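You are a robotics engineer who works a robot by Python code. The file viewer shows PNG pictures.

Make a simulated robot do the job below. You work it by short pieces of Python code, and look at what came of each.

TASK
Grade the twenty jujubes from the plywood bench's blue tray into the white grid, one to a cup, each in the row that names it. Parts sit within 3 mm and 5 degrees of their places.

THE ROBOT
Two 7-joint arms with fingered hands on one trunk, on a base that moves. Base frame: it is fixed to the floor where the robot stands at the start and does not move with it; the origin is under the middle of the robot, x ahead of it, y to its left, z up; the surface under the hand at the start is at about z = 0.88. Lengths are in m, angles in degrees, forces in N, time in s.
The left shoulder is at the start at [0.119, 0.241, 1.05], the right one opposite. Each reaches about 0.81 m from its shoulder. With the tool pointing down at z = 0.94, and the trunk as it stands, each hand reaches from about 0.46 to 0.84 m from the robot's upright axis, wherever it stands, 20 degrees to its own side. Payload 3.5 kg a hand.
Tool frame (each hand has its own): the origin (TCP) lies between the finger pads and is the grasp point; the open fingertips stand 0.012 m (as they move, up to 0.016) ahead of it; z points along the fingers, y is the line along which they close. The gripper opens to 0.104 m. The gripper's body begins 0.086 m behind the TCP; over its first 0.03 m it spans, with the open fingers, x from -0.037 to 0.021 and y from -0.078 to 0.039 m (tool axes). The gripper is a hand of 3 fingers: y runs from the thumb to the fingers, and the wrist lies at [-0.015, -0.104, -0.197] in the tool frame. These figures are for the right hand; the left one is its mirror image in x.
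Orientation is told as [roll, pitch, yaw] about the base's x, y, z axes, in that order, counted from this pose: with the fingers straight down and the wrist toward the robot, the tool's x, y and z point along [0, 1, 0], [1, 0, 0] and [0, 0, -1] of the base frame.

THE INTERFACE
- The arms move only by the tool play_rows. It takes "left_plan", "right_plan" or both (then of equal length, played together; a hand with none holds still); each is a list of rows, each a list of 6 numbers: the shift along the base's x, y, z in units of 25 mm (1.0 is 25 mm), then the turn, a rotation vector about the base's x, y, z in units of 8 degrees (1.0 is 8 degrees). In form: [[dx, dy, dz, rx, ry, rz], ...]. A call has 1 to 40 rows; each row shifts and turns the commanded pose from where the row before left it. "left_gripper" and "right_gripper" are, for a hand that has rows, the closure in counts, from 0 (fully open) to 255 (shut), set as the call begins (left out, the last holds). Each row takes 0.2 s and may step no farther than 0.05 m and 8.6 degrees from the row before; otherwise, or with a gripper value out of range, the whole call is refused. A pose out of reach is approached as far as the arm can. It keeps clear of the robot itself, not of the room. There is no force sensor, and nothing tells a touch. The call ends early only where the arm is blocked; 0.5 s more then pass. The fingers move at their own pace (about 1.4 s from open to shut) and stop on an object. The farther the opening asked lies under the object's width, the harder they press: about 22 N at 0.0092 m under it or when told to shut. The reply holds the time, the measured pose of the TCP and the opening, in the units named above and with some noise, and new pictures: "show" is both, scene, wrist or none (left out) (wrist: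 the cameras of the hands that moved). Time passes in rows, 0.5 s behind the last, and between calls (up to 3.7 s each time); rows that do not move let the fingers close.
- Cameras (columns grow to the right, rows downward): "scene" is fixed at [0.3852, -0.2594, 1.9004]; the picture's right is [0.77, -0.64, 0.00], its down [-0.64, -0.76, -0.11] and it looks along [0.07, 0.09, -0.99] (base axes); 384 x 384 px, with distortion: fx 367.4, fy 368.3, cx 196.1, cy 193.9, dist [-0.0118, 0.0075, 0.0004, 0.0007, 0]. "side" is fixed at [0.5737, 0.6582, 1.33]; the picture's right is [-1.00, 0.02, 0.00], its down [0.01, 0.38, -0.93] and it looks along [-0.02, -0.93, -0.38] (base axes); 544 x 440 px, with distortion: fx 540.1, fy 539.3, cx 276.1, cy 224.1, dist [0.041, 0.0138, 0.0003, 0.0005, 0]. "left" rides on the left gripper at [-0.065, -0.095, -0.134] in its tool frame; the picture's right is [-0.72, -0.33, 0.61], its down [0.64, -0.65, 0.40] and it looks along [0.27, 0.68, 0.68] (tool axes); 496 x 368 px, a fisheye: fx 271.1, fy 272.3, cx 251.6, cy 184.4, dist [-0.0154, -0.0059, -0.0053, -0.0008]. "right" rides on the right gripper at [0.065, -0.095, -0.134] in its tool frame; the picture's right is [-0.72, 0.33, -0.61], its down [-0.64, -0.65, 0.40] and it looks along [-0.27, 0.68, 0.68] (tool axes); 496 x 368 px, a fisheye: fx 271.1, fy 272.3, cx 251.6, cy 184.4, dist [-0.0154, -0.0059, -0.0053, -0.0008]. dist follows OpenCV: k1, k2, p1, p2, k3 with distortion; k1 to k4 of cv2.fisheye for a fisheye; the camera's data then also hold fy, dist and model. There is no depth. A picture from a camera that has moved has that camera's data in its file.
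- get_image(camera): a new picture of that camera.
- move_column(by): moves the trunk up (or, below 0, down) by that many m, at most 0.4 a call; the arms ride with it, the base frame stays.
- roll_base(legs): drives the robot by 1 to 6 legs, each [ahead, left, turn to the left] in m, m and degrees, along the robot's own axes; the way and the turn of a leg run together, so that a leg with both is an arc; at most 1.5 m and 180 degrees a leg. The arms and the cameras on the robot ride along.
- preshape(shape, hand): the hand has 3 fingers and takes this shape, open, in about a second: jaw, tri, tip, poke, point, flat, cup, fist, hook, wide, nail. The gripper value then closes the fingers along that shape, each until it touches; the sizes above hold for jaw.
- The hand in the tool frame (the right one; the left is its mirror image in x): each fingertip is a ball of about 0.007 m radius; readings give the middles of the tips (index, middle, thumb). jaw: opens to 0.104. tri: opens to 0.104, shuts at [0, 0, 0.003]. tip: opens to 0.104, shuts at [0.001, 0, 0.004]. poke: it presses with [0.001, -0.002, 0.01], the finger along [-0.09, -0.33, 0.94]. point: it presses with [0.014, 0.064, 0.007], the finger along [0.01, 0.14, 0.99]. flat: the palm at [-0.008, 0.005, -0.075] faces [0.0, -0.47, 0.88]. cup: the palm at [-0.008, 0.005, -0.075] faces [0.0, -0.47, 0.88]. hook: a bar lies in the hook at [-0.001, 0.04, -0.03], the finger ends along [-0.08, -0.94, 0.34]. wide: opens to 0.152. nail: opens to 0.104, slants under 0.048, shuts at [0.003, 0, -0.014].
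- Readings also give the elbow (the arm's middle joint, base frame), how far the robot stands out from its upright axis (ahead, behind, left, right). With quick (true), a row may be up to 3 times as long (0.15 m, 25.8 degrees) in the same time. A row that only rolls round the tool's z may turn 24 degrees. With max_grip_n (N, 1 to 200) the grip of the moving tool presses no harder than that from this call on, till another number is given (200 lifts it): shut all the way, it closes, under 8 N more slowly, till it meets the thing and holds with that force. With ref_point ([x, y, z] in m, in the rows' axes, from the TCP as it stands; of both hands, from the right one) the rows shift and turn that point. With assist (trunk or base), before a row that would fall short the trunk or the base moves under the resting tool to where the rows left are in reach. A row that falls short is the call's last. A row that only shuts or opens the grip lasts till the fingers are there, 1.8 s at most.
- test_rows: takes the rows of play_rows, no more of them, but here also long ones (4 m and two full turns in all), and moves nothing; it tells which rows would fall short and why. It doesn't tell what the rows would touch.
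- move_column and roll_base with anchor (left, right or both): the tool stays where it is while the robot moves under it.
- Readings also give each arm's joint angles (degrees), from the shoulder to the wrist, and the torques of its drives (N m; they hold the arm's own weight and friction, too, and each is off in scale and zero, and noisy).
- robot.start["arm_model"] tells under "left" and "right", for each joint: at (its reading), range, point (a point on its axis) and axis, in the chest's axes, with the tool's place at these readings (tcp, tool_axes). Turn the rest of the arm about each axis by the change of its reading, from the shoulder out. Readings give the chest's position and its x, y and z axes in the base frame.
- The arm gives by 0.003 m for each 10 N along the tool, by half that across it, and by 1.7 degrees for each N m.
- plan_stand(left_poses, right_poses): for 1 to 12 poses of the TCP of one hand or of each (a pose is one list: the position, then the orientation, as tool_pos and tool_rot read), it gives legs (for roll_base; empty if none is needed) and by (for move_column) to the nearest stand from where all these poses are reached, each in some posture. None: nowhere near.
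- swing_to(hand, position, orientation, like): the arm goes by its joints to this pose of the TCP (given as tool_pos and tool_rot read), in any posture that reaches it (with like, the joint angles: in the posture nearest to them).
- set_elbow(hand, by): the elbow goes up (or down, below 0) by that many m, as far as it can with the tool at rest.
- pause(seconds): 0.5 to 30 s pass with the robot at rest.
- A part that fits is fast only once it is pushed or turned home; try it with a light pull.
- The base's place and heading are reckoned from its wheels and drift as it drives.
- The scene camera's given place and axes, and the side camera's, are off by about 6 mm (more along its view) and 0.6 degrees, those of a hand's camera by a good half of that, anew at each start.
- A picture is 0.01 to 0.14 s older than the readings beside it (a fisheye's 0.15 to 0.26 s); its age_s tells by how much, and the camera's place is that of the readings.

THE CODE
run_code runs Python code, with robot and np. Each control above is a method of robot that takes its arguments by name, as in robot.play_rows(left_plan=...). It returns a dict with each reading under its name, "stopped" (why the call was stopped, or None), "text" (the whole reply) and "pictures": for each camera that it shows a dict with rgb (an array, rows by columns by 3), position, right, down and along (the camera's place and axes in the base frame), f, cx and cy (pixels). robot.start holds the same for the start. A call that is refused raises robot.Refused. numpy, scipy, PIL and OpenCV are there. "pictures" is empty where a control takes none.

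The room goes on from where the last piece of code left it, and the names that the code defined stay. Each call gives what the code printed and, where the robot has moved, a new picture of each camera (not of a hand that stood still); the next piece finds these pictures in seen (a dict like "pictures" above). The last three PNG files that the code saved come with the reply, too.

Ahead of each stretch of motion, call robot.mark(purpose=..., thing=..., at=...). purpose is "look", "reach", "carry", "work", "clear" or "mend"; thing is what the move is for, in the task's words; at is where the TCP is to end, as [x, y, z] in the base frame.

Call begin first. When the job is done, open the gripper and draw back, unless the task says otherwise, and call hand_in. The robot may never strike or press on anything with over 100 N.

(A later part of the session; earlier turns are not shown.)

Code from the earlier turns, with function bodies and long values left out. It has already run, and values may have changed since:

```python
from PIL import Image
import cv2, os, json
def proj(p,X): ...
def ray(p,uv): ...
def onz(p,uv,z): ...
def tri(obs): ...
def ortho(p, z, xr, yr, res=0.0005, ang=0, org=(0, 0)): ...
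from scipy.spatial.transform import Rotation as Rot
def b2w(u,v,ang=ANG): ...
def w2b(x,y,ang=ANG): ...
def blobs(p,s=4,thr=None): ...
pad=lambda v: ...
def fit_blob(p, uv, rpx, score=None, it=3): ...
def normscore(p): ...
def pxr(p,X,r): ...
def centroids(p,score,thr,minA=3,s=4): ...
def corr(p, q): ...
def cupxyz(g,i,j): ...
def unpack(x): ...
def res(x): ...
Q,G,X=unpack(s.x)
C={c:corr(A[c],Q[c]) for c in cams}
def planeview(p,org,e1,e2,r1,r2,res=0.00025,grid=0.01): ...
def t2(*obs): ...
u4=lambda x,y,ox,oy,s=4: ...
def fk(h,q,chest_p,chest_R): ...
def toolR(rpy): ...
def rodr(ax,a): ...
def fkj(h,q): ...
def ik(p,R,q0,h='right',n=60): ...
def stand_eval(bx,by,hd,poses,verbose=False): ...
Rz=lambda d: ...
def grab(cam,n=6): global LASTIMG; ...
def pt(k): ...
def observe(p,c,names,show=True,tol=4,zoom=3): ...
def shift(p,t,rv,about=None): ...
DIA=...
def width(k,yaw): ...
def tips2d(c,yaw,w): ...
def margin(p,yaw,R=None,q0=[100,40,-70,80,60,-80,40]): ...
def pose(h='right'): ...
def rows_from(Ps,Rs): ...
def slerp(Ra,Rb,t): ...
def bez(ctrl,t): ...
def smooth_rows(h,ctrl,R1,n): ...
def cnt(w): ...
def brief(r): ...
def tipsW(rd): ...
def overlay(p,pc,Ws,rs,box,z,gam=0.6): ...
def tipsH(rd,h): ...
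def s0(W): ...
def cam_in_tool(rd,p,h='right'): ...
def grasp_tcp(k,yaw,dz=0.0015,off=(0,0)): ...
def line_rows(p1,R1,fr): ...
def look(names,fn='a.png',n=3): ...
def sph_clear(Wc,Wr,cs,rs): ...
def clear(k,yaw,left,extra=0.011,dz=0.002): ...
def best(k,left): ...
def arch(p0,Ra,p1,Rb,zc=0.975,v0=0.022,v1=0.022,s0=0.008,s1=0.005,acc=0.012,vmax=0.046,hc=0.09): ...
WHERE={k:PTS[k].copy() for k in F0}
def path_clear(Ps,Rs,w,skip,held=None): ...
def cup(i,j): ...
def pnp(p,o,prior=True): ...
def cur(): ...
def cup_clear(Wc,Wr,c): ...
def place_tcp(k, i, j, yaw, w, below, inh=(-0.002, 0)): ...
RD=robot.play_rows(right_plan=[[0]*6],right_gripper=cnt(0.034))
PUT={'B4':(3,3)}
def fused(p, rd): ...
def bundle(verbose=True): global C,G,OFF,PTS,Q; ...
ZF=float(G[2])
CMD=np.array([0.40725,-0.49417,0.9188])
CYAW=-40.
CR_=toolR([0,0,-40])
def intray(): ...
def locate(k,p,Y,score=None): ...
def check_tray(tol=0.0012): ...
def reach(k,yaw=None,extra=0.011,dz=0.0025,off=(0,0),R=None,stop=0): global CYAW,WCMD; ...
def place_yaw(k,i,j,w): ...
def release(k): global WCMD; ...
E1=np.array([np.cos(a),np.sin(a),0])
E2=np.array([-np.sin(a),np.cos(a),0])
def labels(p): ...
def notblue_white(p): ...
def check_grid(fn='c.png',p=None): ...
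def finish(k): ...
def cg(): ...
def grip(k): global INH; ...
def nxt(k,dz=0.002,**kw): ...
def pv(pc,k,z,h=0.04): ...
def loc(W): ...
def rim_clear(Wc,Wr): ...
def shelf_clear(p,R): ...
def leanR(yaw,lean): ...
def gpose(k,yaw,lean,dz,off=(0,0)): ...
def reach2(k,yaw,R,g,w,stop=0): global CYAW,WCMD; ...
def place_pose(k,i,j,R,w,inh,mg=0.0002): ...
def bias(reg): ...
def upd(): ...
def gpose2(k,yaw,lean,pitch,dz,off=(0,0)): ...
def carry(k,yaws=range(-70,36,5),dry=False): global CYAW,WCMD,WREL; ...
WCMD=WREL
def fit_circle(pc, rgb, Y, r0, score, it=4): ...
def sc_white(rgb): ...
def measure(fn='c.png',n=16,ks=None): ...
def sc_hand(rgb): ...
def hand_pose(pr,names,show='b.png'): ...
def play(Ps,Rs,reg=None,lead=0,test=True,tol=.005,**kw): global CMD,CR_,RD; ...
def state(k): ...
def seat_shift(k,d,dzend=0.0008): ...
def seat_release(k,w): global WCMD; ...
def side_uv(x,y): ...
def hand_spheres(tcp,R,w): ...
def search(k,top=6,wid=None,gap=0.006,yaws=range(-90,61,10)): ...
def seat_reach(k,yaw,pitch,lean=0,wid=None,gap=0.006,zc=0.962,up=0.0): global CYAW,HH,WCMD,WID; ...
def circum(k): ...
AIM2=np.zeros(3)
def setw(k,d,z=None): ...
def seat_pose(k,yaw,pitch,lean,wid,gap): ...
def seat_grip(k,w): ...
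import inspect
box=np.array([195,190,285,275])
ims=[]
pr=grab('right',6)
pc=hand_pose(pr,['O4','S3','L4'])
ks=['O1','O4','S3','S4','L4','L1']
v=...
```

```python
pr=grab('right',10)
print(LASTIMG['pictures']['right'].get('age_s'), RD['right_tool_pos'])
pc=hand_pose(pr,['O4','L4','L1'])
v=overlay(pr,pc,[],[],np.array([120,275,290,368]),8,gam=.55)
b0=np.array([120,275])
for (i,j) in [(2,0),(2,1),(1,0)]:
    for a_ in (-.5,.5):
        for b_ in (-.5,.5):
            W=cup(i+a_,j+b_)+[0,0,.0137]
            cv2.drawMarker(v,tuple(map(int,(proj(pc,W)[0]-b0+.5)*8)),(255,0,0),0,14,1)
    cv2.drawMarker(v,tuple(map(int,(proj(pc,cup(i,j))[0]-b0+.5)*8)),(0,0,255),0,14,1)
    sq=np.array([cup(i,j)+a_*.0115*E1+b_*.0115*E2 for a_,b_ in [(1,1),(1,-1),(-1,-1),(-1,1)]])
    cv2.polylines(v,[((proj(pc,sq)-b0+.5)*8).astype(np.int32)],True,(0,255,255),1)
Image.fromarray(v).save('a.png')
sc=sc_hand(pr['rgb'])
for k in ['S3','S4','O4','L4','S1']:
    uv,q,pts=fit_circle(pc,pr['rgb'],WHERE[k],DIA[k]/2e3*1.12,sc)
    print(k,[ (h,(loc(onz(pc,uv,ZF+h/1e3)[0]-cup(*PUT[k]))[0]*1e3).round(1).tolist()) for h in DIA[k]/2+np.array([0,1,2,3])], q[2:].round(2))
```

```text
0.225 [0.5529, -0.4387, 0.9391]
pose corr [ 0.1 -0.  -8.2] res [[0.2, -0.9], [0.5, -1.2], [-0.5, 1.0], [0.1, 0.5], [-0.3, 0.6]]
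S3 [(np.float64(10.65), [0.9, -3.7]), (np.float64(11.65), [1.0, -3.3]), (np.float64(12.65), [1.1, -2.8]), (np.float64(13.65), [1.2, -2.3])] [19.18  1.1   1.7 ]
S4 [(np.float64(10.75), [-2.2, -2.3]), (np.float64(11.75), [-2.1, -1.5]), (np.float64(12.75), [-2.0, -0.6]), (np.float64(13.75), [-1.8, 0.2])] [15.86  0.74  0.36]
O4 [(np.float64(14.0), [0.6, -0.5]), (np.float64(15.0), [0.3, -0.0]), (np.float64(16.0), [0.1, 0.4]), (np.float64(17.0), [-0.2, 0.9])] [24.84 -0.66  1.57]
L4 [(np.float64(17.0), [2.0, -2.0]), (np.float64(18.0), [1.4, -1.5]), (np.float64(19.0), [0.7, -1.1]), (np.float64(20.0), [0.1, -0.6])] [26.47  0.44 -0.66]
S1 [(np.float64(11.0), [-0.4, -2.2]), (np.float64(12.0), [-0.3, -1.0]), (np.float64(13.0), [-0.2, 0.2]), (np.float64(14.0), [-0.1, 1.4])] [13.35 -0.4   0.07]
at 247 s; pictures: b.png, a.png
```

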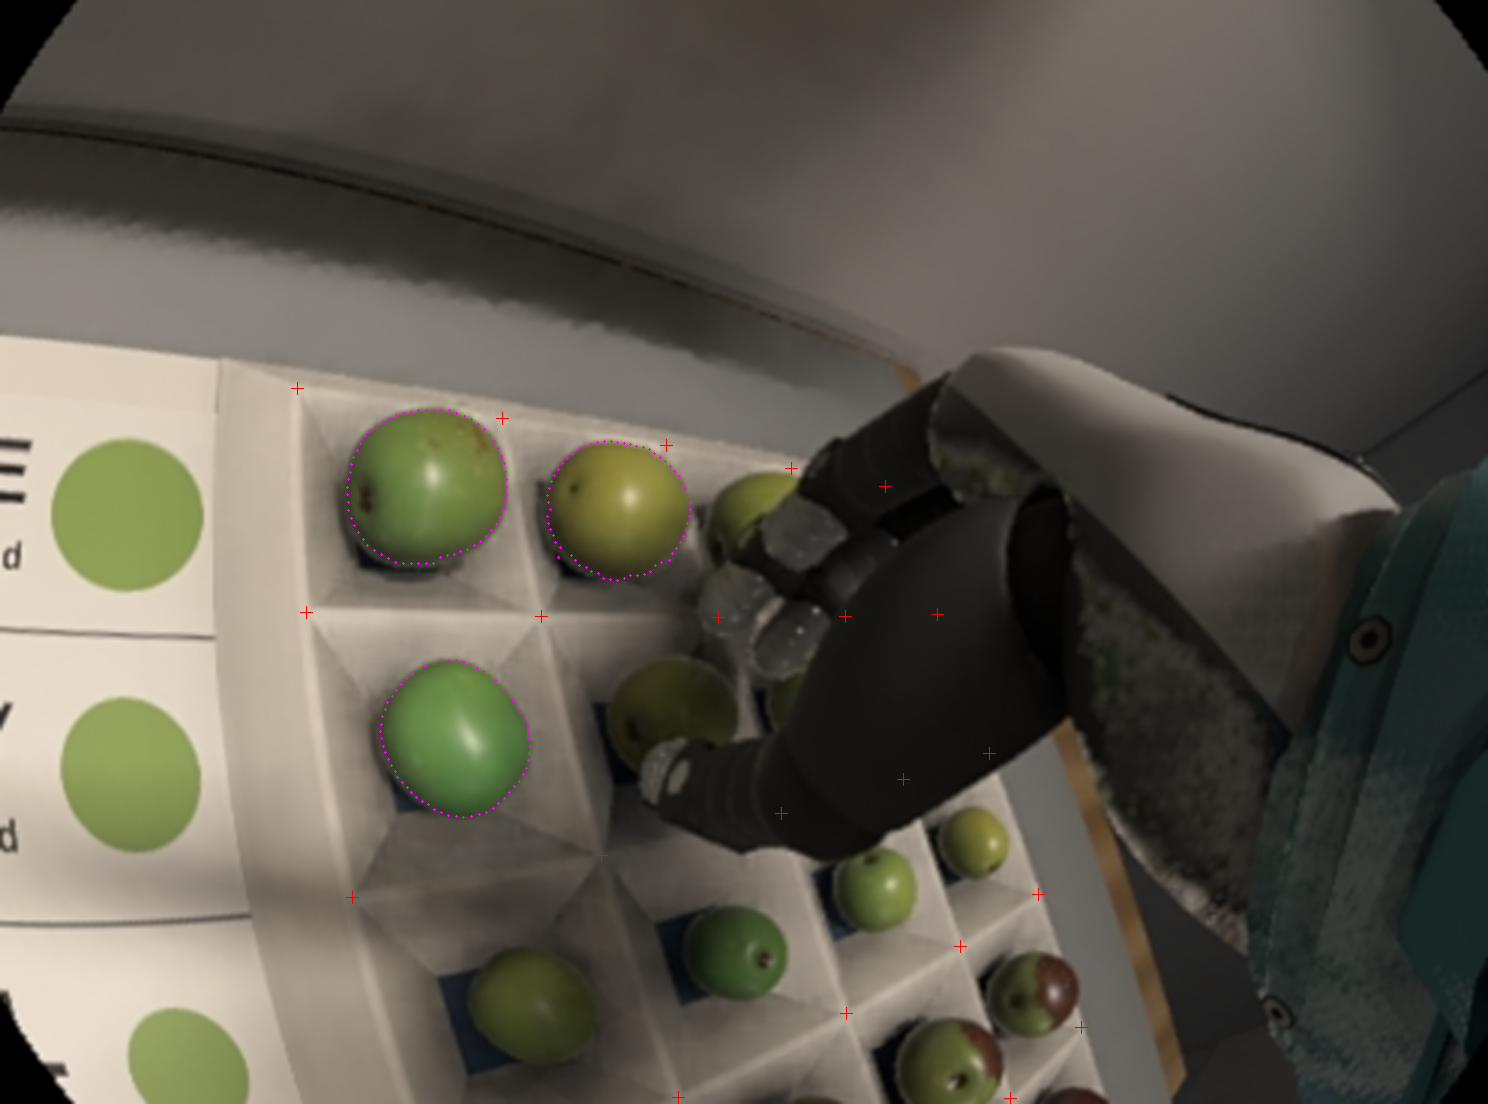

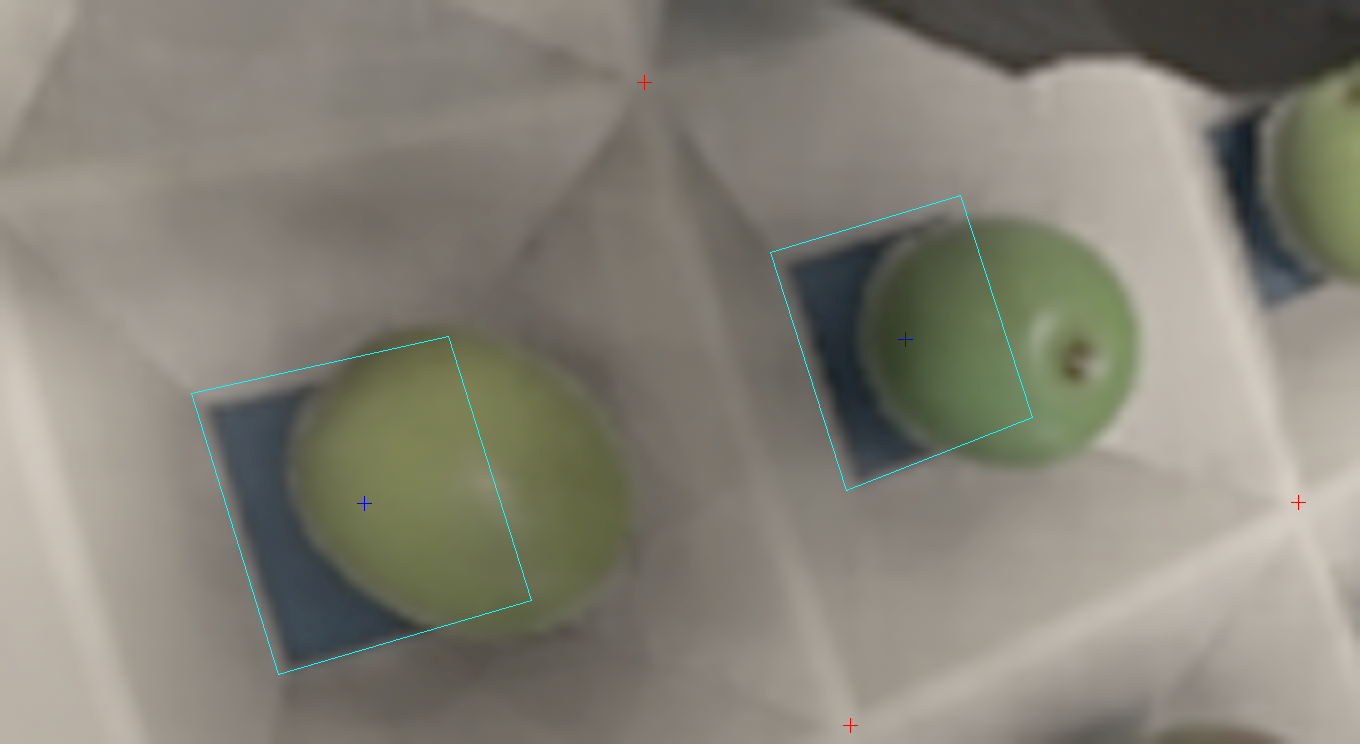

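```python
print(AIM2, bias('grid'), WCMD, CYAW)
setw('S3',(0.9,-3.0),z=0.0113)
for yaw,pitch in [(-68,-6),(-68,-3),(-65,0),(-68,0),(-68,-9)]:
    g,R,HH_=seat_pose('S3',yaw,pitch,0,0.0222,0.006)
    print(yaw,pitch,g.round(4),round(HH_*1e3,1),margin(g,yaw,R), round(shelf_clear(g,R),3))
```

```text
[0. 0. 0.] [0.00239694 0.00149046 0.00188255] 0.032 -68
-68 -6 [ 0.526  -0.3671  0.9158] 6.5 (np.float64(13.395622680321082), array([ 110.72352791,   73.36698497,  -85.56073893,  113.98391839,
         51.37017043, -101.60437732,   91.35347402]), array([ 0.21421034, -0.37453099,  1.06197575])) 0.183
-68 -3 [ 0.5261 -0.3675  0.9171] 7.8 (np.float64(13.937268868391243), array([ 111.4242145 ,   73.23149809,  -85.06666153,  111.64607166,
         54.58645934, -101.06273113,   89.55910097]), array([ 0.21472118, -0.37435394,  1.06366479])) 0.174
-65 0 [ 0.5263 -0.368   0.9178] 8.5 (np.float64(15.761567624101758), array([109.53370564,  73.96754399, -81.66431173, 109.80897416,
        57.31799762, -99.23843238,  84.61354437]), array([ 0.21098251, -0.3752151 ,  1.06137465])) 0.168
-68 0 [ 0.5264 -0.3681  0.9183] 9.0 (np.float64(14.389917198920841), array([ 112.13867709,   73.01318   ,  -84.73329725,  109.14541377,
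         57.7159643 , -100.6100828 ,   87.7135746 ]), array([ 0.21564346, -0.37407753,  1.06535734])) 0.165
-68 -9 [ 0.5258 -0.3667  0.9154] 6.2 (np.float64(12.674025311775154), array([ 110.28760154,   73.39987774,  -86.31108711,  116.154207  ,
         48.18179478, -102.32597469,   93.04471855]), array([ 0.21417543, -0.37458299,  1.06072968])) 0.193
at 247 s; pictures: none, as the robot has not moved
```

```python
pr,ps=seat_reach('S3',-68,-8,wid=0.0222,gap=.0058,zc=.953,up=.0005)
```

```text
S3 h 5.8 w 28.0 rows 7 clear 12.6 shelf 125 err [0.6 0.5 0.1]
 w 0.0283 dev [0.6 0.5 0.1] tq [7.86, 1.55, 4.59, 0.37, -0.24, -0.02, 0.05] 
 tips [[20.7, -10.8, 20.0], [9.3, -23.0, 20.4], [-13.8, 13.2, 15.2]] tool tips [[0.0057, 0.021, 0.0041], [-0.011, 0.021, 0.0037], [-0.0002, -0.0209, 0.0033]] grip centre [-0.1 -2.6 17.6]
at 249 s; pictures: scene, right, side, a.png
```

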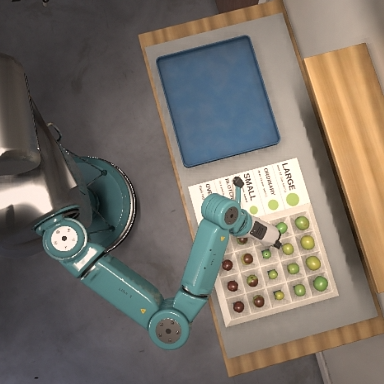

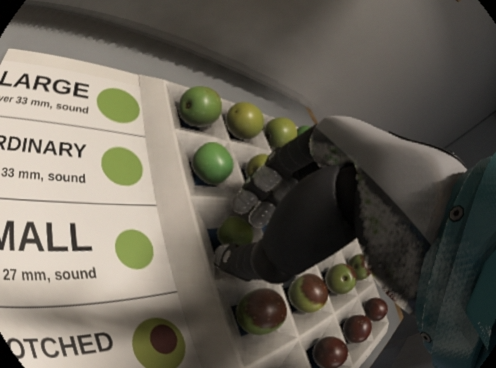

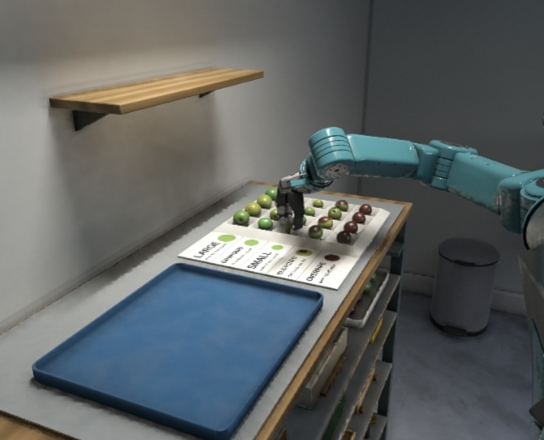

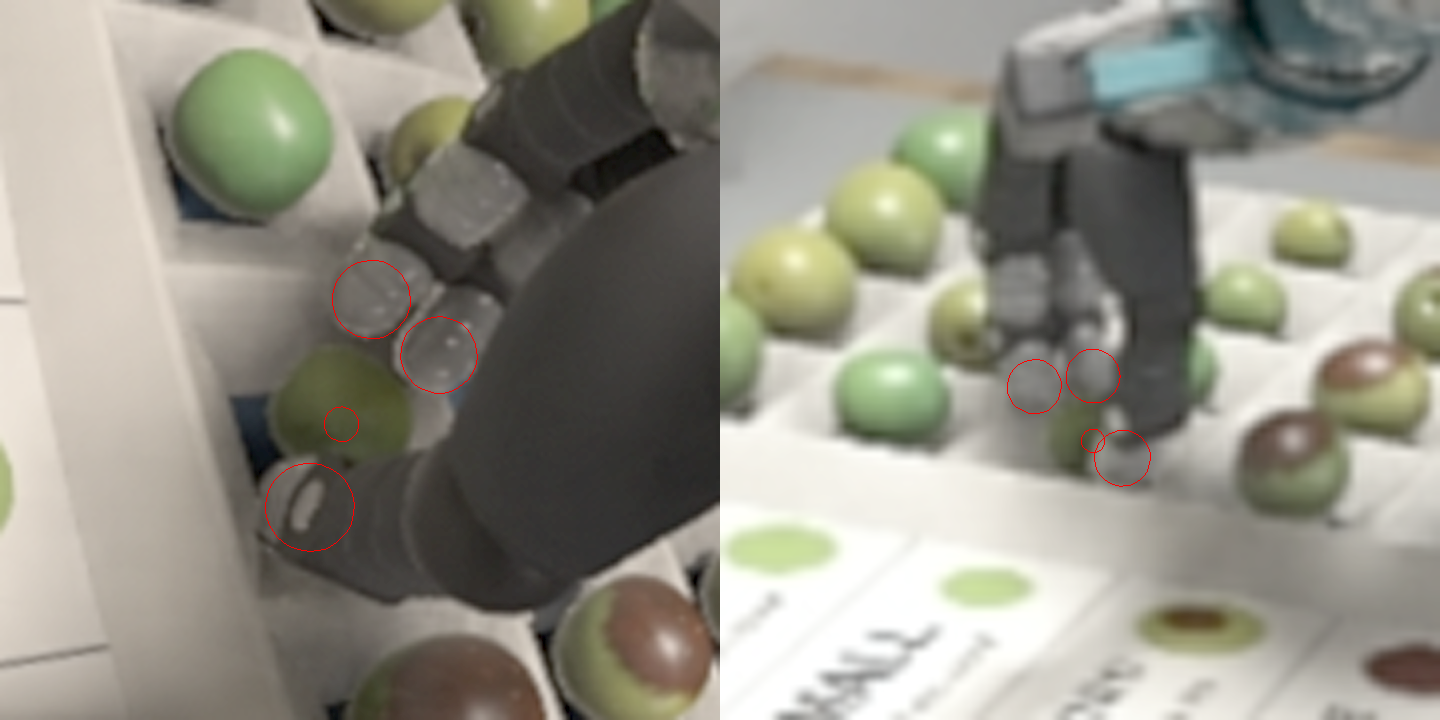

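```python
pr=grab('right',8); pc=hand_pose(pr,['O4','B2','L4'])
ims=[]
for d in [(0,0),(0.9,-3.0),(2,-3)]:
    W=cup(2,0)+[0,0,.011]+(d[0]*E1+d[1]*E2)/1e3
    ims.append(overlay(pr,pc,[W],[.0116],box,6))
Image.fromarray(np.hstack(ims)).save('a.png')
out=measure()
```

```text
pose corr [-0.7 -0.1 -0.8] res [[0.2, -0.9], [0.4, -0.6], [0.3, -0.5], [-0.3, 1.5], [-0.6, 1.1], [-0.0, 0.8]]
L4 ( 1.3,-1.8)=2.2  L1 ( 0.2, 0.8)=0.8  L2 (-1.2, 0.9)=1.5  L3 ( 1.6, 0.9)=1.9
O4 ( 2.2, 0.5)=2.3  O1 ( 1.2,-2.0)=2.4  O2 (-0.0, 0.9)=0.9  O3 ( 0.7,-1.3)=1.5
S3 ( 0.8,-1.6)=1.8  S4 (-1.5,-0.1)=1.5  S1 (-0.3, 0.2)=0.4  S2 ( 0.4,-0.2)=0.4
B2 ( 1.6,-2.0)=2.6  B3 (-0.2, 1.0)=1.0  B1 (-1.8,-1.5)=2.3  B4 (-0.5,-0.2)=0.6
R3 ( 0.4, 0.7)=0.8  R4 ( 1.4,-0.8)=1.6  R1 (-0.1,-1.2)=1.2  R2 ( 0.7,-0.6)=0.9
at 249 s; pictures: b.png, a.png, c.png
```

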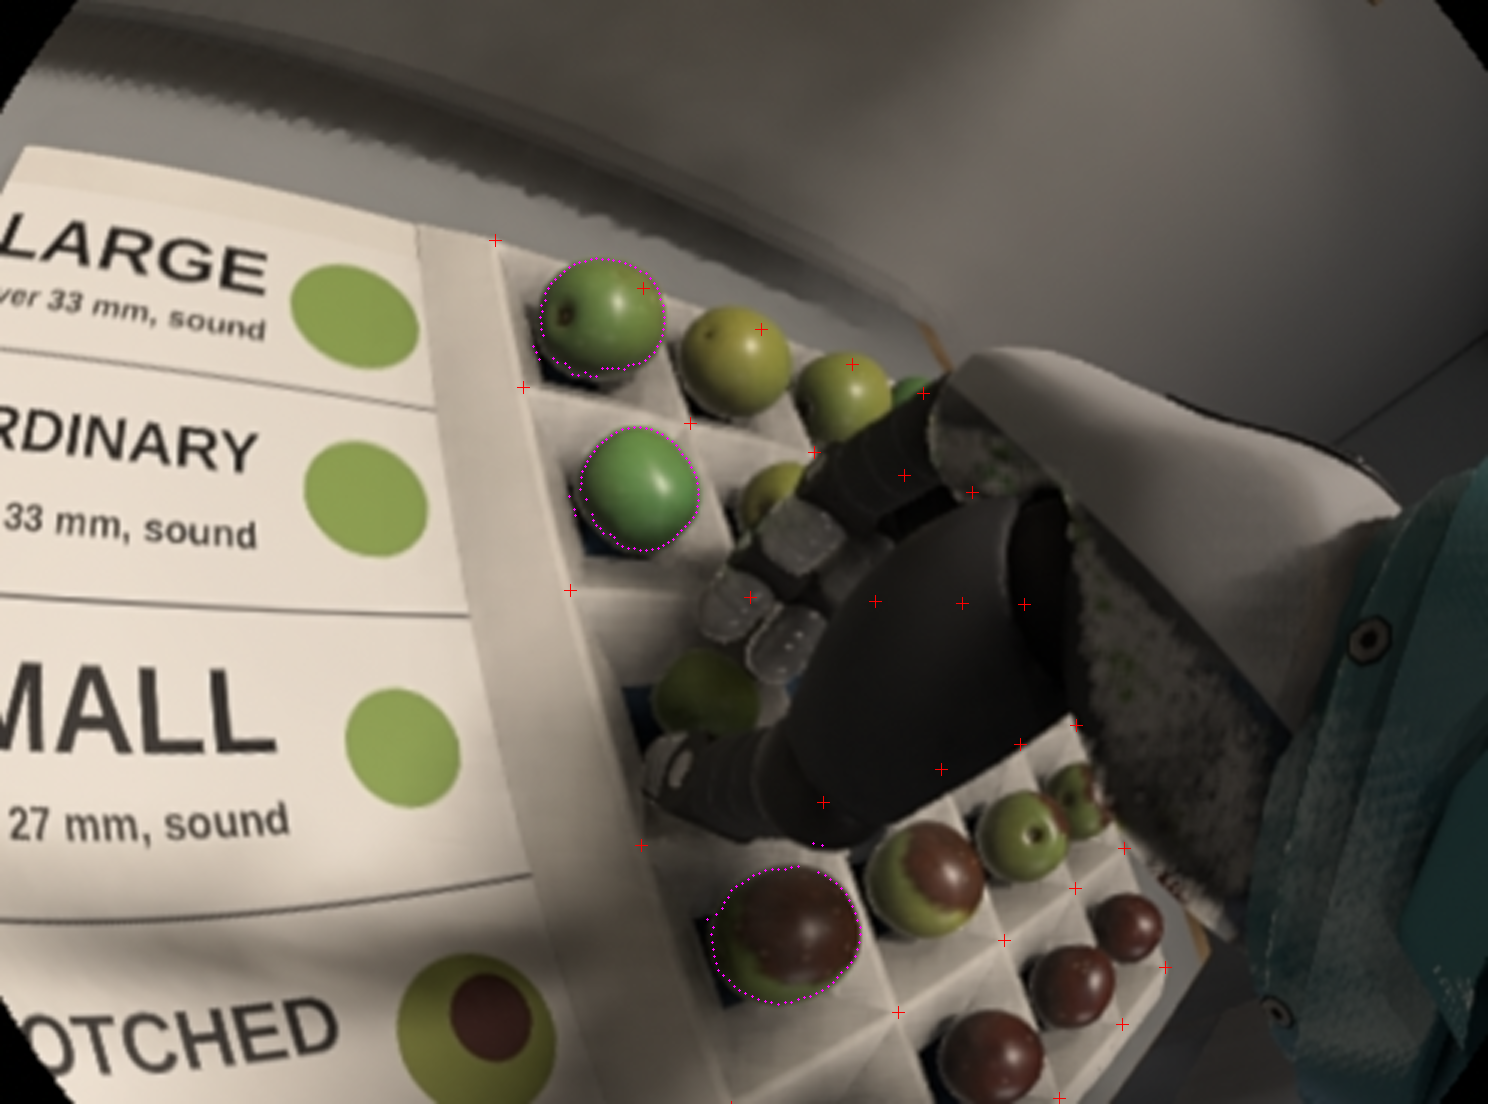

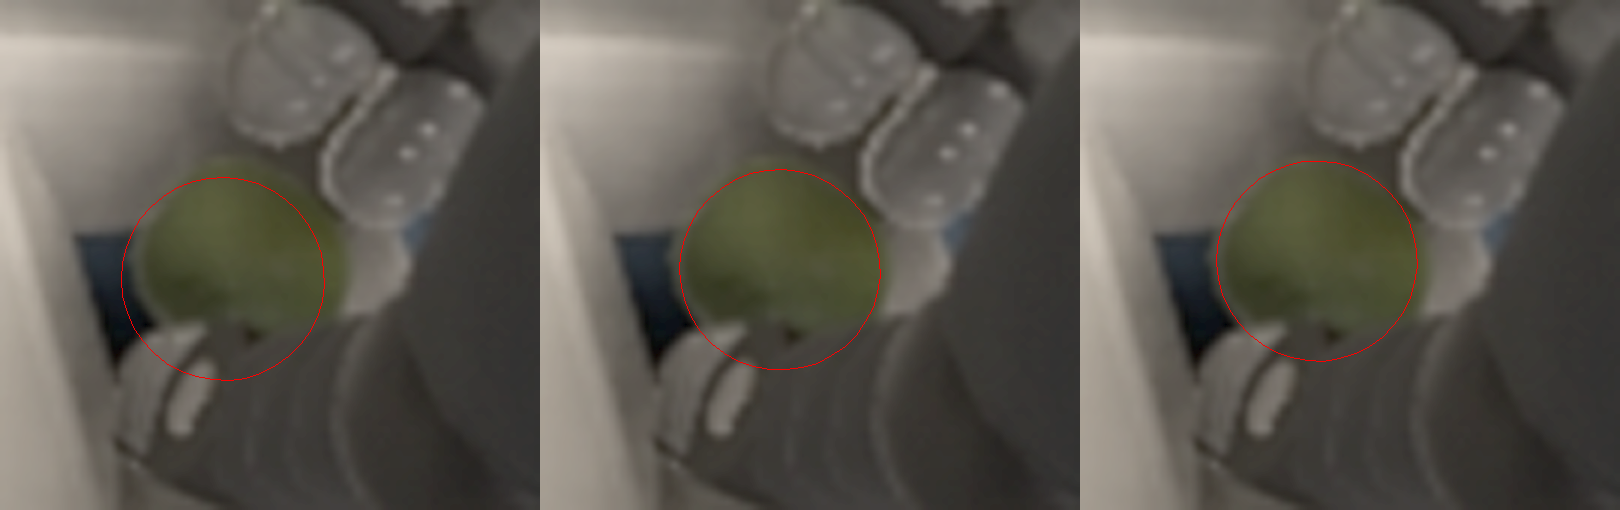

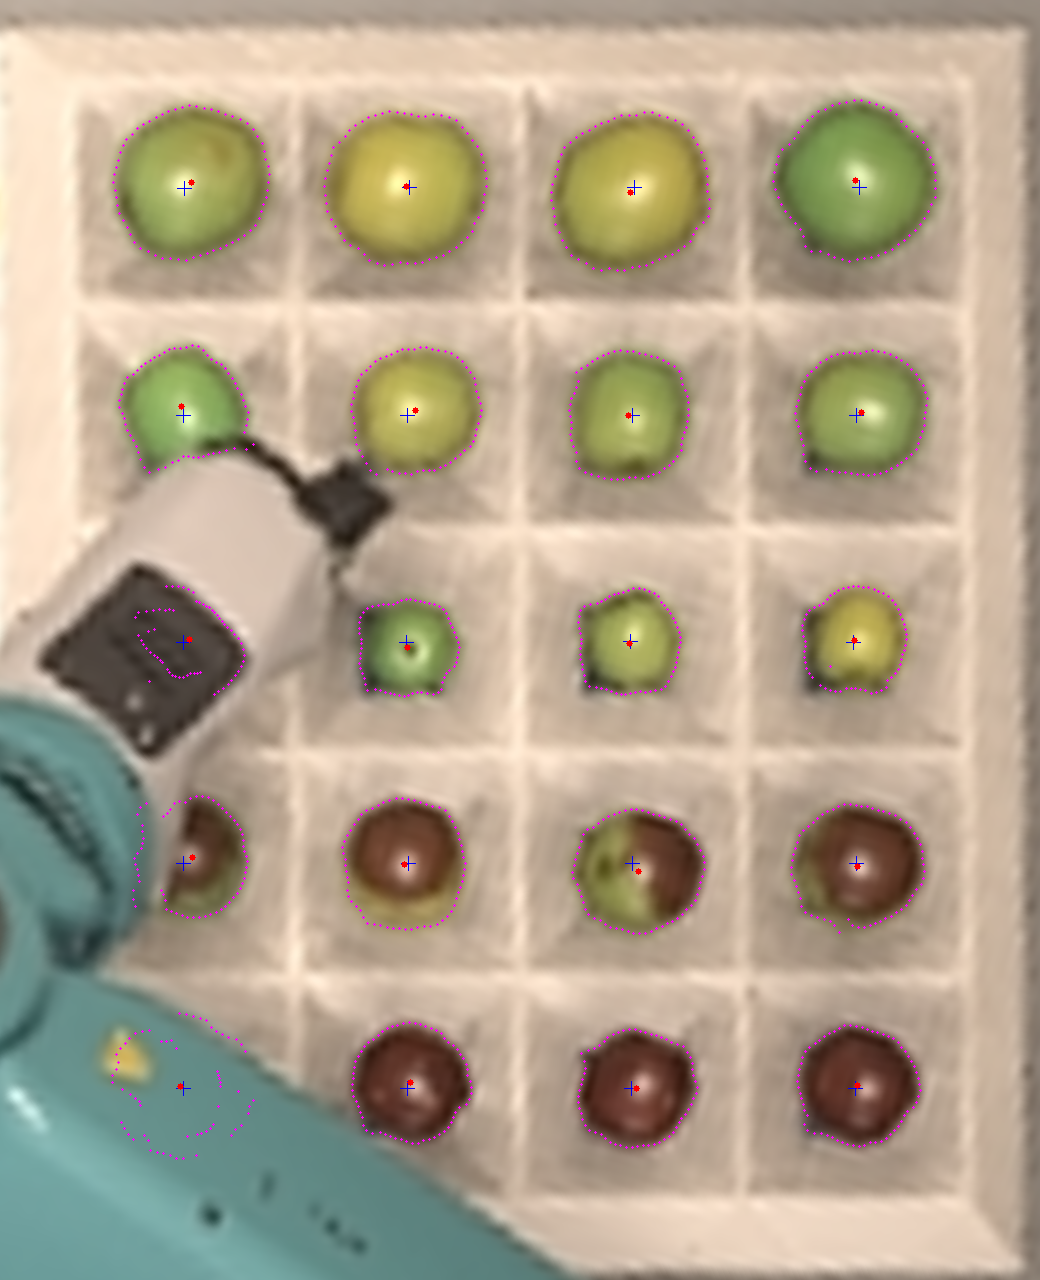

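```python
robot.mark(purpose='mend',thing='small jujube to the middle of its cup',at=(CMD+bias('grid')).round(4).tolist())
seat_grip('S3',0.0150)
pr=grab('right',8); pc=hand_pose(pr,['O4','B2','L4'],show='/tmp/x.png')
ims=[]
for d in [(0,0),(0.9,-3.0),(0,-2)]:
    W=cup(2,0)+[0,0,.011]+(d[0]*E1+d[1]*E2)/1e3
    ims.append(overlay(pr,pc,[W],[.012],box,6))
Image.fromarray(np.hstack(ims)).save('a.png')
```

```text
w 0.0195 dev [-0.1  1.  -1.8] tq [9.1, 2.27, 5.64, 0.23, -0.54, 0.05, 0.02] 
 tips [[15.6, -7.3, 17.4], [4.9, -19.8, 17.7], [-13.2, 12.5, 14.8]] tool tips [[0.0052, 0.0156, 0.0042], [-0.0113, 0.0163, 0.0041], [0.0001, -0.019, 0.0023]] grip centre [-1.  -2.4 15.9]
 circum [-2.4 -2.7]
pose corr [ 0.1 -0.2 -1. ] res [[0.2, -0.8], [0.4, -0.7], [0.5, -0.6], [-0.6, 1.6], [-0.5, 0.8], [-0.2, 0.7]]
at 249 s; pictures: scene, right, side, x.png, a.png
```

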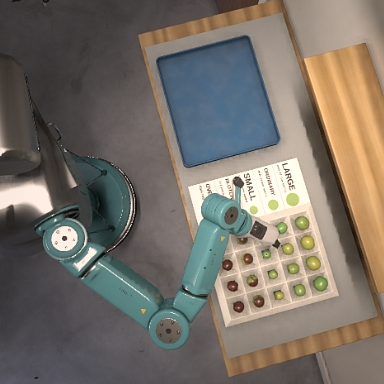

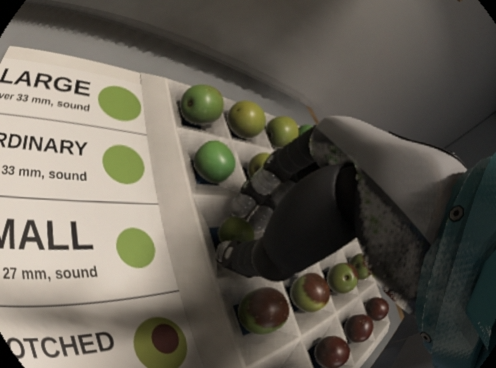

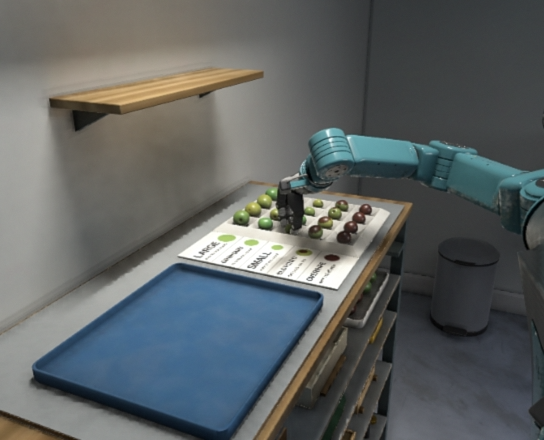

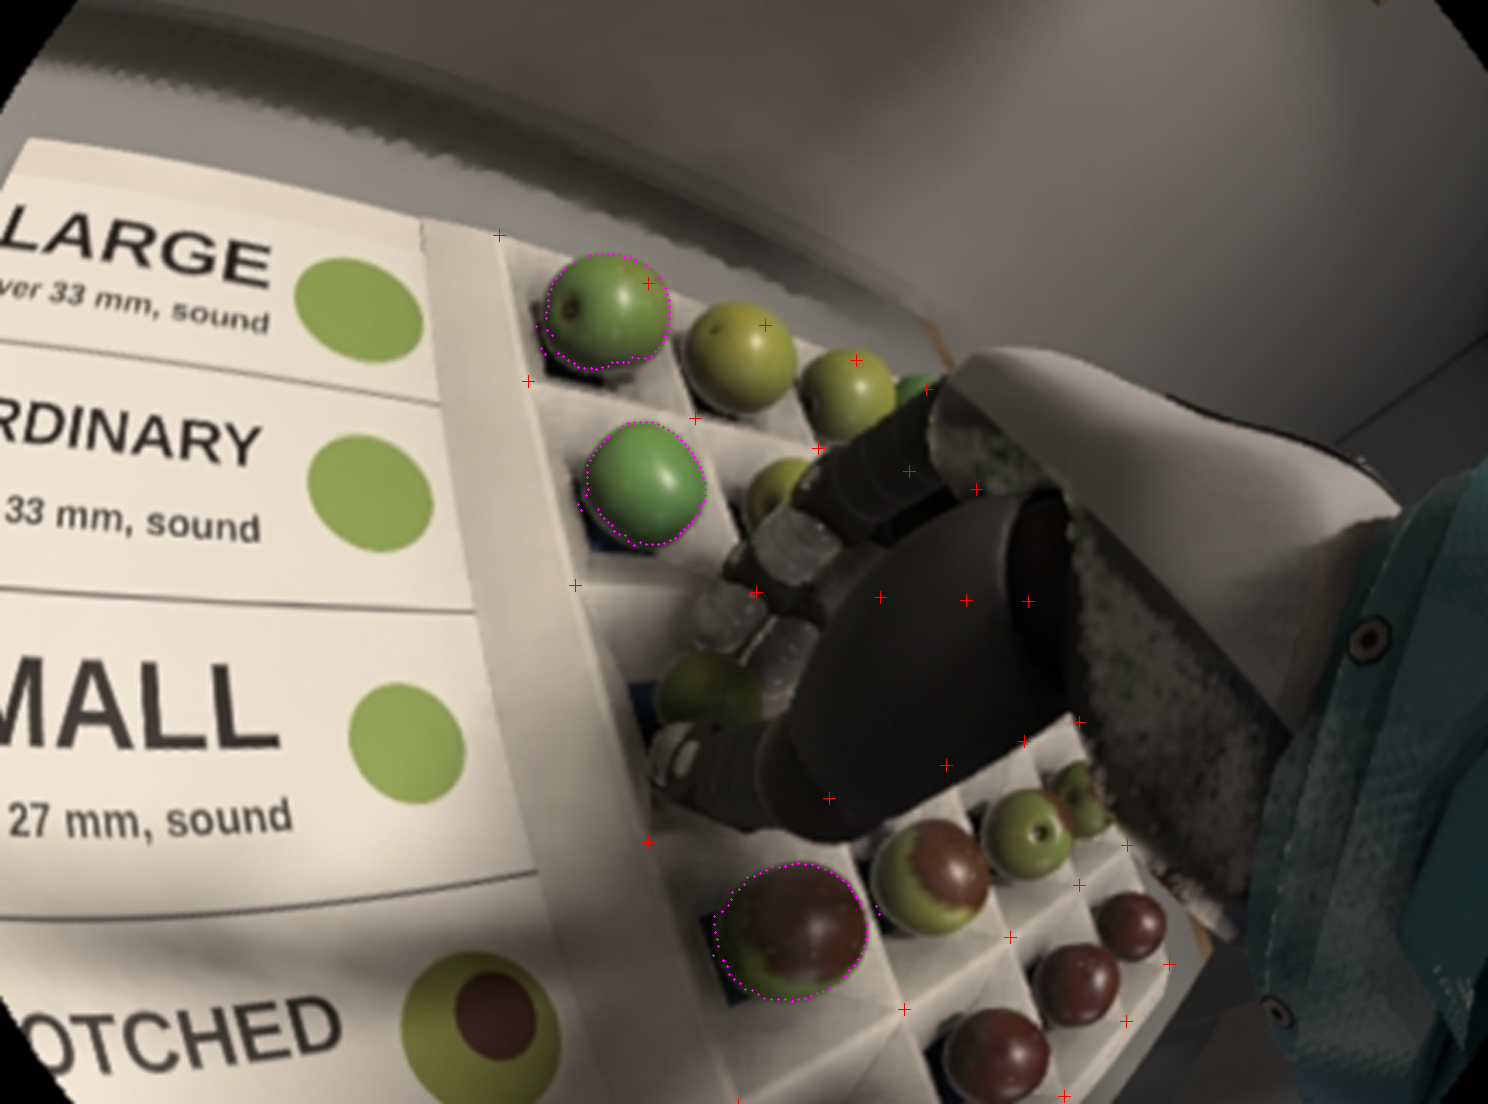

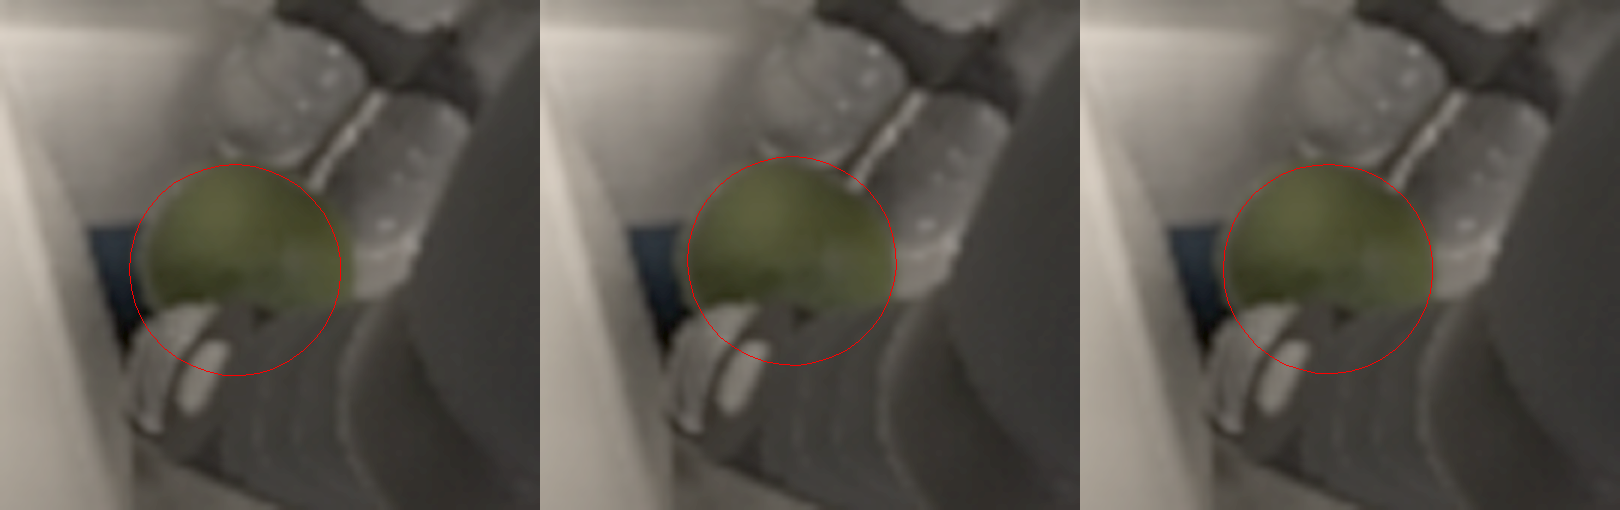

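```python
seat_shift('S3',(-0.1,2.5),dzend=0.0008)
pr=grab('right',8); pc=hand_pose(pr,['O4','B2','L4'],show='/tmp/x.jpg')
ims=[]
for d in [(0,0),(-1,1),(0,-1)]:
    W=cup(2,0)+[0,0,.011]+(d[0]*E1+d[1]*E2)/1e3
    ims.append(overlay(pr,pc,[W],[.012],box,6))
Image.fromarray(np.hstack(ims)).save('a.png')
```

```text
w 0.0199 dev [-0.3  0.3 -2.1] tq [10.12, 1.61, 5.78, 0.19, -0.63, 0.09, 0.04] 
 tips [[15.7, -4.1, 18.0], [4.0, -16.2, 19.4], [-11.6, 13.1, 16.5]] tool tips [[0.0064, 0.0146, 0.0041], [-0.0104, 0.0145, 0.0027], [0.0004, -0.017, 0.0014]] grip centre [-1.  -0.7 16.5]
pose corr [-0.7 -0.2 -1. ] res [[0.3, -0.9], [0.4, -0.7], [0.3, -0.5], [-0.4, 1.7], [-0.6, 1.1], [-0.1, 0.9]]
at 250 s; pictures: scene, side, a.png
```

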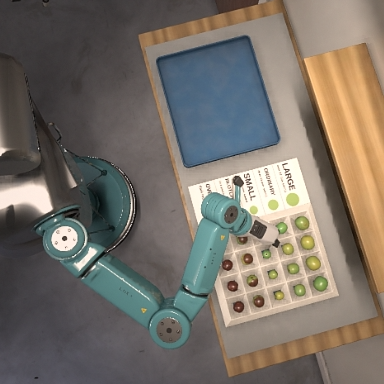

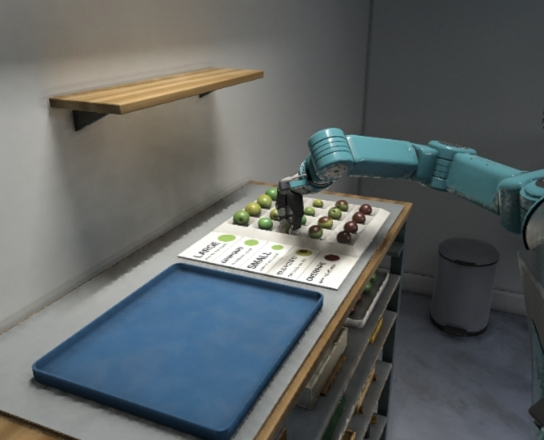

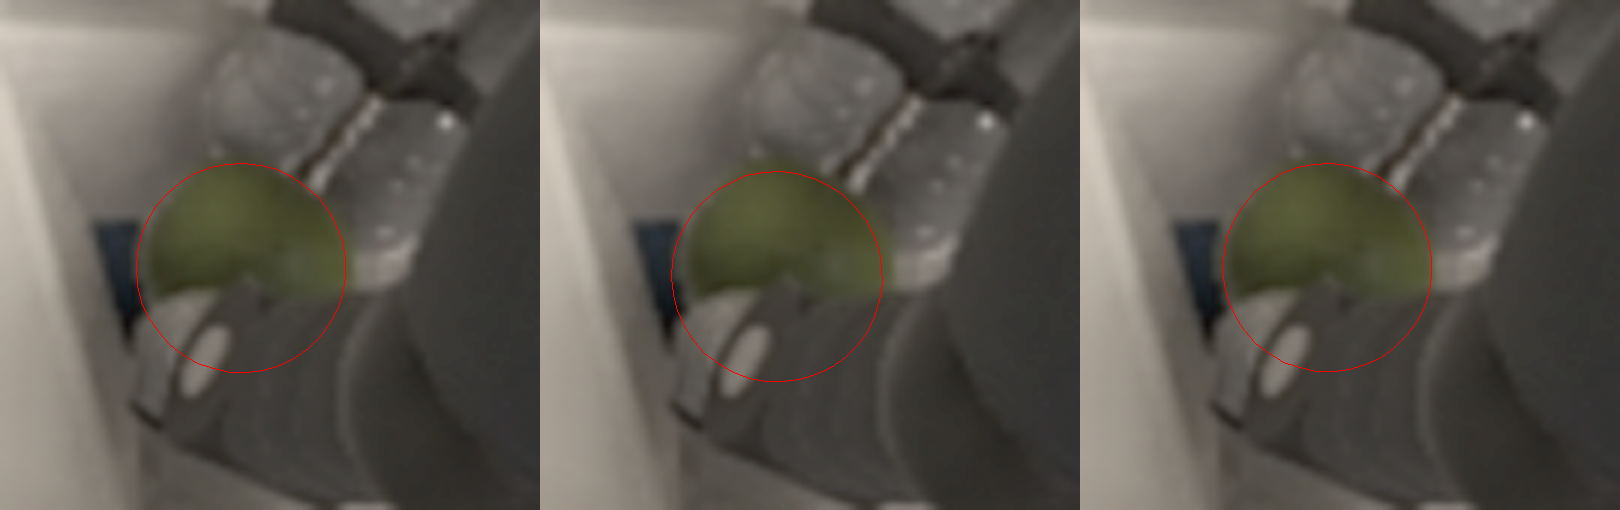

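```python
print(G, E1, E2, CMD)
up=CMD+[0,0,.024]
for tgt_,yaw in [((0.53,-0.17,1.02),-20),((0.55,-0.15,1.02),-15),((0.56,-0.18,1.02),-25),((0.52,-0.20,1.02),-35),((0.56,-0.20,1.0),-25)]:
    R=toolR([0,0,yaw]);t_=np.array(tgt_)
    m_=margin(t_,yaw,R)
    print(tgt_,yaw,round(m_[0],1),m_[1].round(0),m_[2].round(3),'shelf',round(shelf_clear(t_,R),3),'px tcp',proj(C['scene'],t_)[0].round(),'wrist',proj(C['scene'],t_+R@np.array([-.015,-.104,-.197]))[0].round(),'elbow',proj(C['scene'],m_[2])[0].round())
```

```text
[ 0.49056178 -0.4418756   0.89432197 -0.42996465  0.0560246 ] [ 0.90898049 -0.41683867  0.        ] [0.41683867 0.90898049 0.        ] [ 0.52442609 -0.36605971  0.91439746]
(0.53, -0.17, 1.02) -20 19.5 [130.  61. -83. 123.  80. -95.  69.] [ 0.259 -0.352  1.124] shelf 0.252 px tcp [218. 169.] wrist [175. 176.] elbow [177. 310.]
(0.55, -0.15, 1.02) -15 21.9 [128.  57. -81. 119.  80. -93.  65.] [ 0.279 -0.343  1.124] shelf 0.24 px tcp [219. 158.] wrist [179. 166.] elbow [182. 300.]
(0.56, -0.18, 1.02) -25 19.9 [131.  57. -86. 116.  77. -95.  70.] [ 0.276 -0.343  1.131] shelf 0.222 px tcp [230. 165.] wrist [189. 166.] elbow [181. 302.]
(0.52, -0.2, 1.02) -35 15.2 [ 139.   62.  -93.  123.   80. -100.   81.] [ 0.246 -0.352  1.139] shelf 0.251 px tcp [223. 181.] wrist [176. 178.] elbow [172. 316.]
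(0.56, -0.2, 1.0) -25 20.7 [125.  61. -82. 117.  74. -94.  68.] [ 0.267 -0.353  1.108] shelf 0.213 px tcp [234. 172.] wrist [195. 176.] elbow [181. 307.]
at 250 s; pictures: none, as the robot has not moved
```

```python
D=(-0.3*E1+1.0*E2)/1e3
robot.mark(purpose='mend',thing='small jujube to the middle of its cup',at=(CMD+D+bias('grid')).round(4).tolist())
play([CMD,CMD+D],[CR_]*2)
seat_release('S3',0.0255)
pr=grab('right',8); pc=hand_pose(pr,['O4','B2','L4'],show='/tmp/x.jpg')
ims=[]
for d in [(0,0),(1,-2),(-1,1)]:
    W=cup(2,0)+[0,0,.011]+(d[0]*E1+d[1]*E2)/1e3
    ims.append(overlay(pr,pc,[W],[.012],np.array([180,195,270,280]),6))
Image.fromarray(np.hstack(ims)).save('a.png')
```

```text
pose corr [-0.9 -0.3 -3. ] res [[0.4, -0.5], [0.5, -0.5], [0.3, -0.6], [-0.3, 1.5], [-0.7, 0.7], [-0.1, 1.1]]
at 253 s; pictures: scene, right, side, a.png
```

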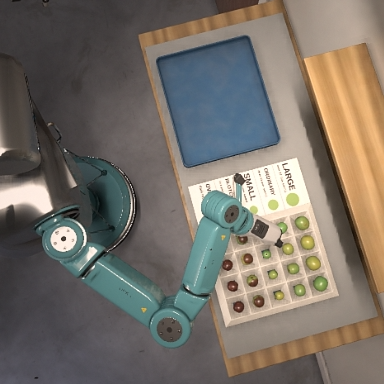

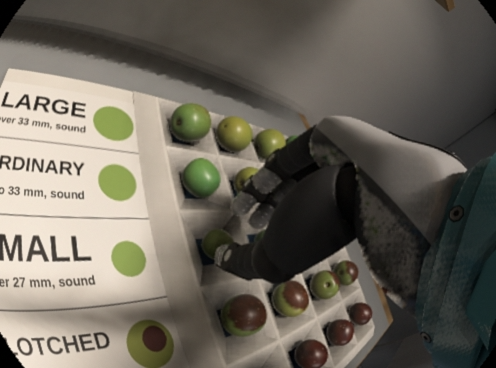

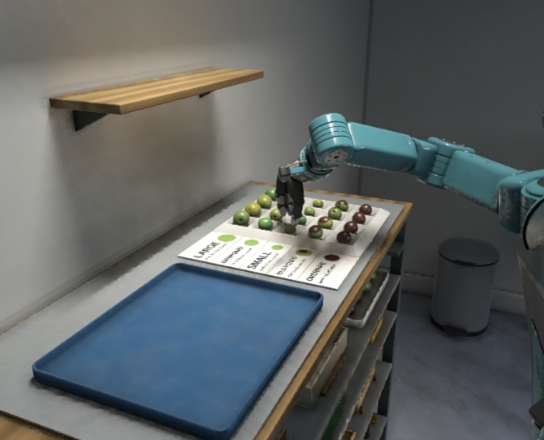

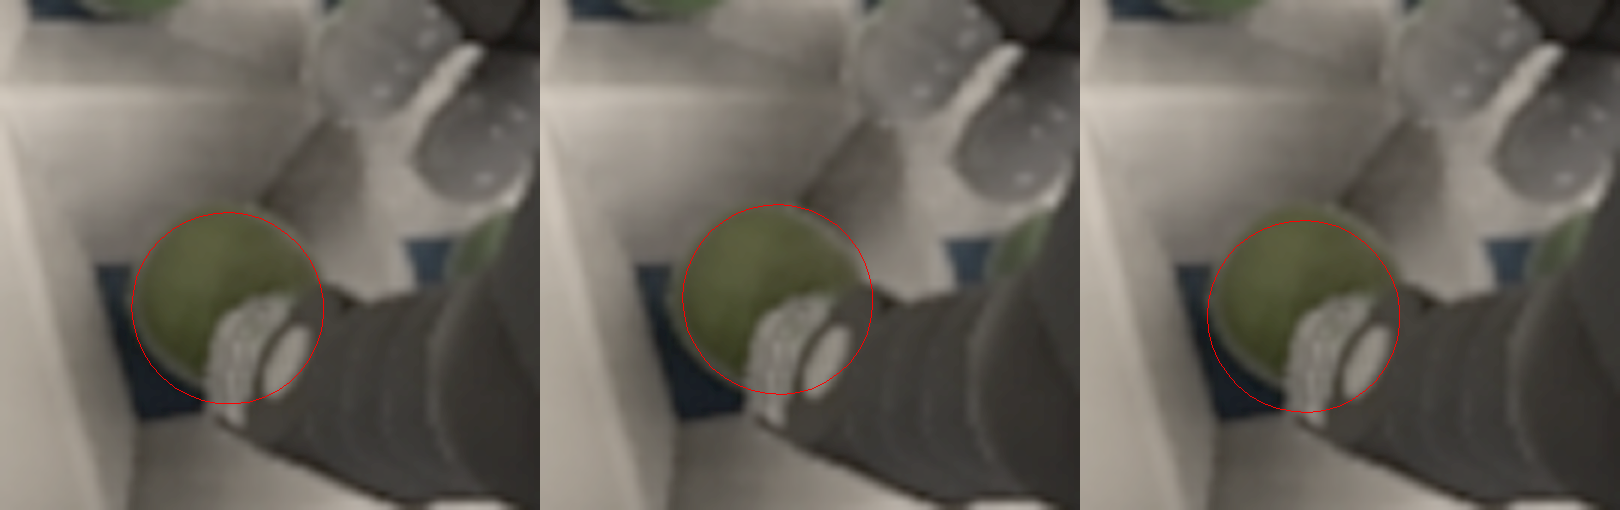

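```python
end=np.array([0.55,-0.15,1.02]);Rb=toolR([0,0,-15]);p0=CMD.copy();Ra=CR_
path=np.array([bez([p0,p0+[0,0,.06],np.r_[p0[:2]+(end-p0)[:2]*.25,1.02],end],x) for x in np.linspace(0,1,200)])
sl=np.r_[0,np.cumsum(np.linalg.norm(np.diff(path,axis=0),axis=1))]
st=np.array([14,24,33,40,42,40,33,24,14,6.]);s=np.r_[0,np.cumsum(st)]*sl[-1]/st.sum()
Ps=np.stack([np.interp(s,sl,path[:,i]) for i in range(3)],1)
fr=np.r_[0,np.cumsum([1,4,7,8,8,8,8,5,3,1.])];fr/=fr[-1]
Rs=[slerp(Ra,Rb,x) for x in fr]
print(np.diff(s).round(3),Ps[:,2].round(3),np.degrees(Rot.from_matrix(Rb@Ra.T).magnitude())*np.diff(fr).max(),min(shelf_clear(p,r_) for p,r_ in zip(Ps,Rs)))
robot.mark(purpose='clear',thing='the filled white grid',at=end.tolist())
e=play(Ps,Rs,right_gripper=0,tol=.008)
print(e,RD['right_grip_width'])
out=measure()
```

```text
[0.013 0.023 0.031 0.038 0.04  0.038 0.031 0.023 0.013 0.006] [0.938 0.952 0.973 0.994 1.008 1.015 1.018 1.019 1.02  1.02  1.02 ] 8.0840984690341 0.18325880540763737
[ 0.0022107   0.00205565 -0.0008828 ] 0.097
L4 ( 1.4,-1.8)=2.2  L1 ( 0.2, 0.8)=0.8  L2 (-1.2, 0.9)=1.5  L3 ( 1.6, 0.9)=1.8
O4 ( 0.4,-0.2)=0.4  O1 ( 1.3,-2.0)=2.4  O2 ( 0.0, 0.9)=0.9  O3 ( 0.7,-1.4)=1.6
S3 ( 0.0,-0.3)=0.3  S4 (-1.5,-0.3)=1.5  S1 (-0.3, 0.0)=0.3  S2 ( 0.4,-0.3)=0.5
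B2 ( 1.4,-0.1)=1.4  B3 (-0.2, 0.9)=0.9  B1 (-1.8,-1.5)=2.4  B4 (-0.6,-0.1)=0.7
R3 (-1.0,-1.2)=1.6  R4 ( 1.2,-0.7)=1.4  R1 (-0.0,-1.2)=1.2  R2 ( 0.7,-0.6)=0.9
at 257 s; pictures: scene, right, side, c.png
```

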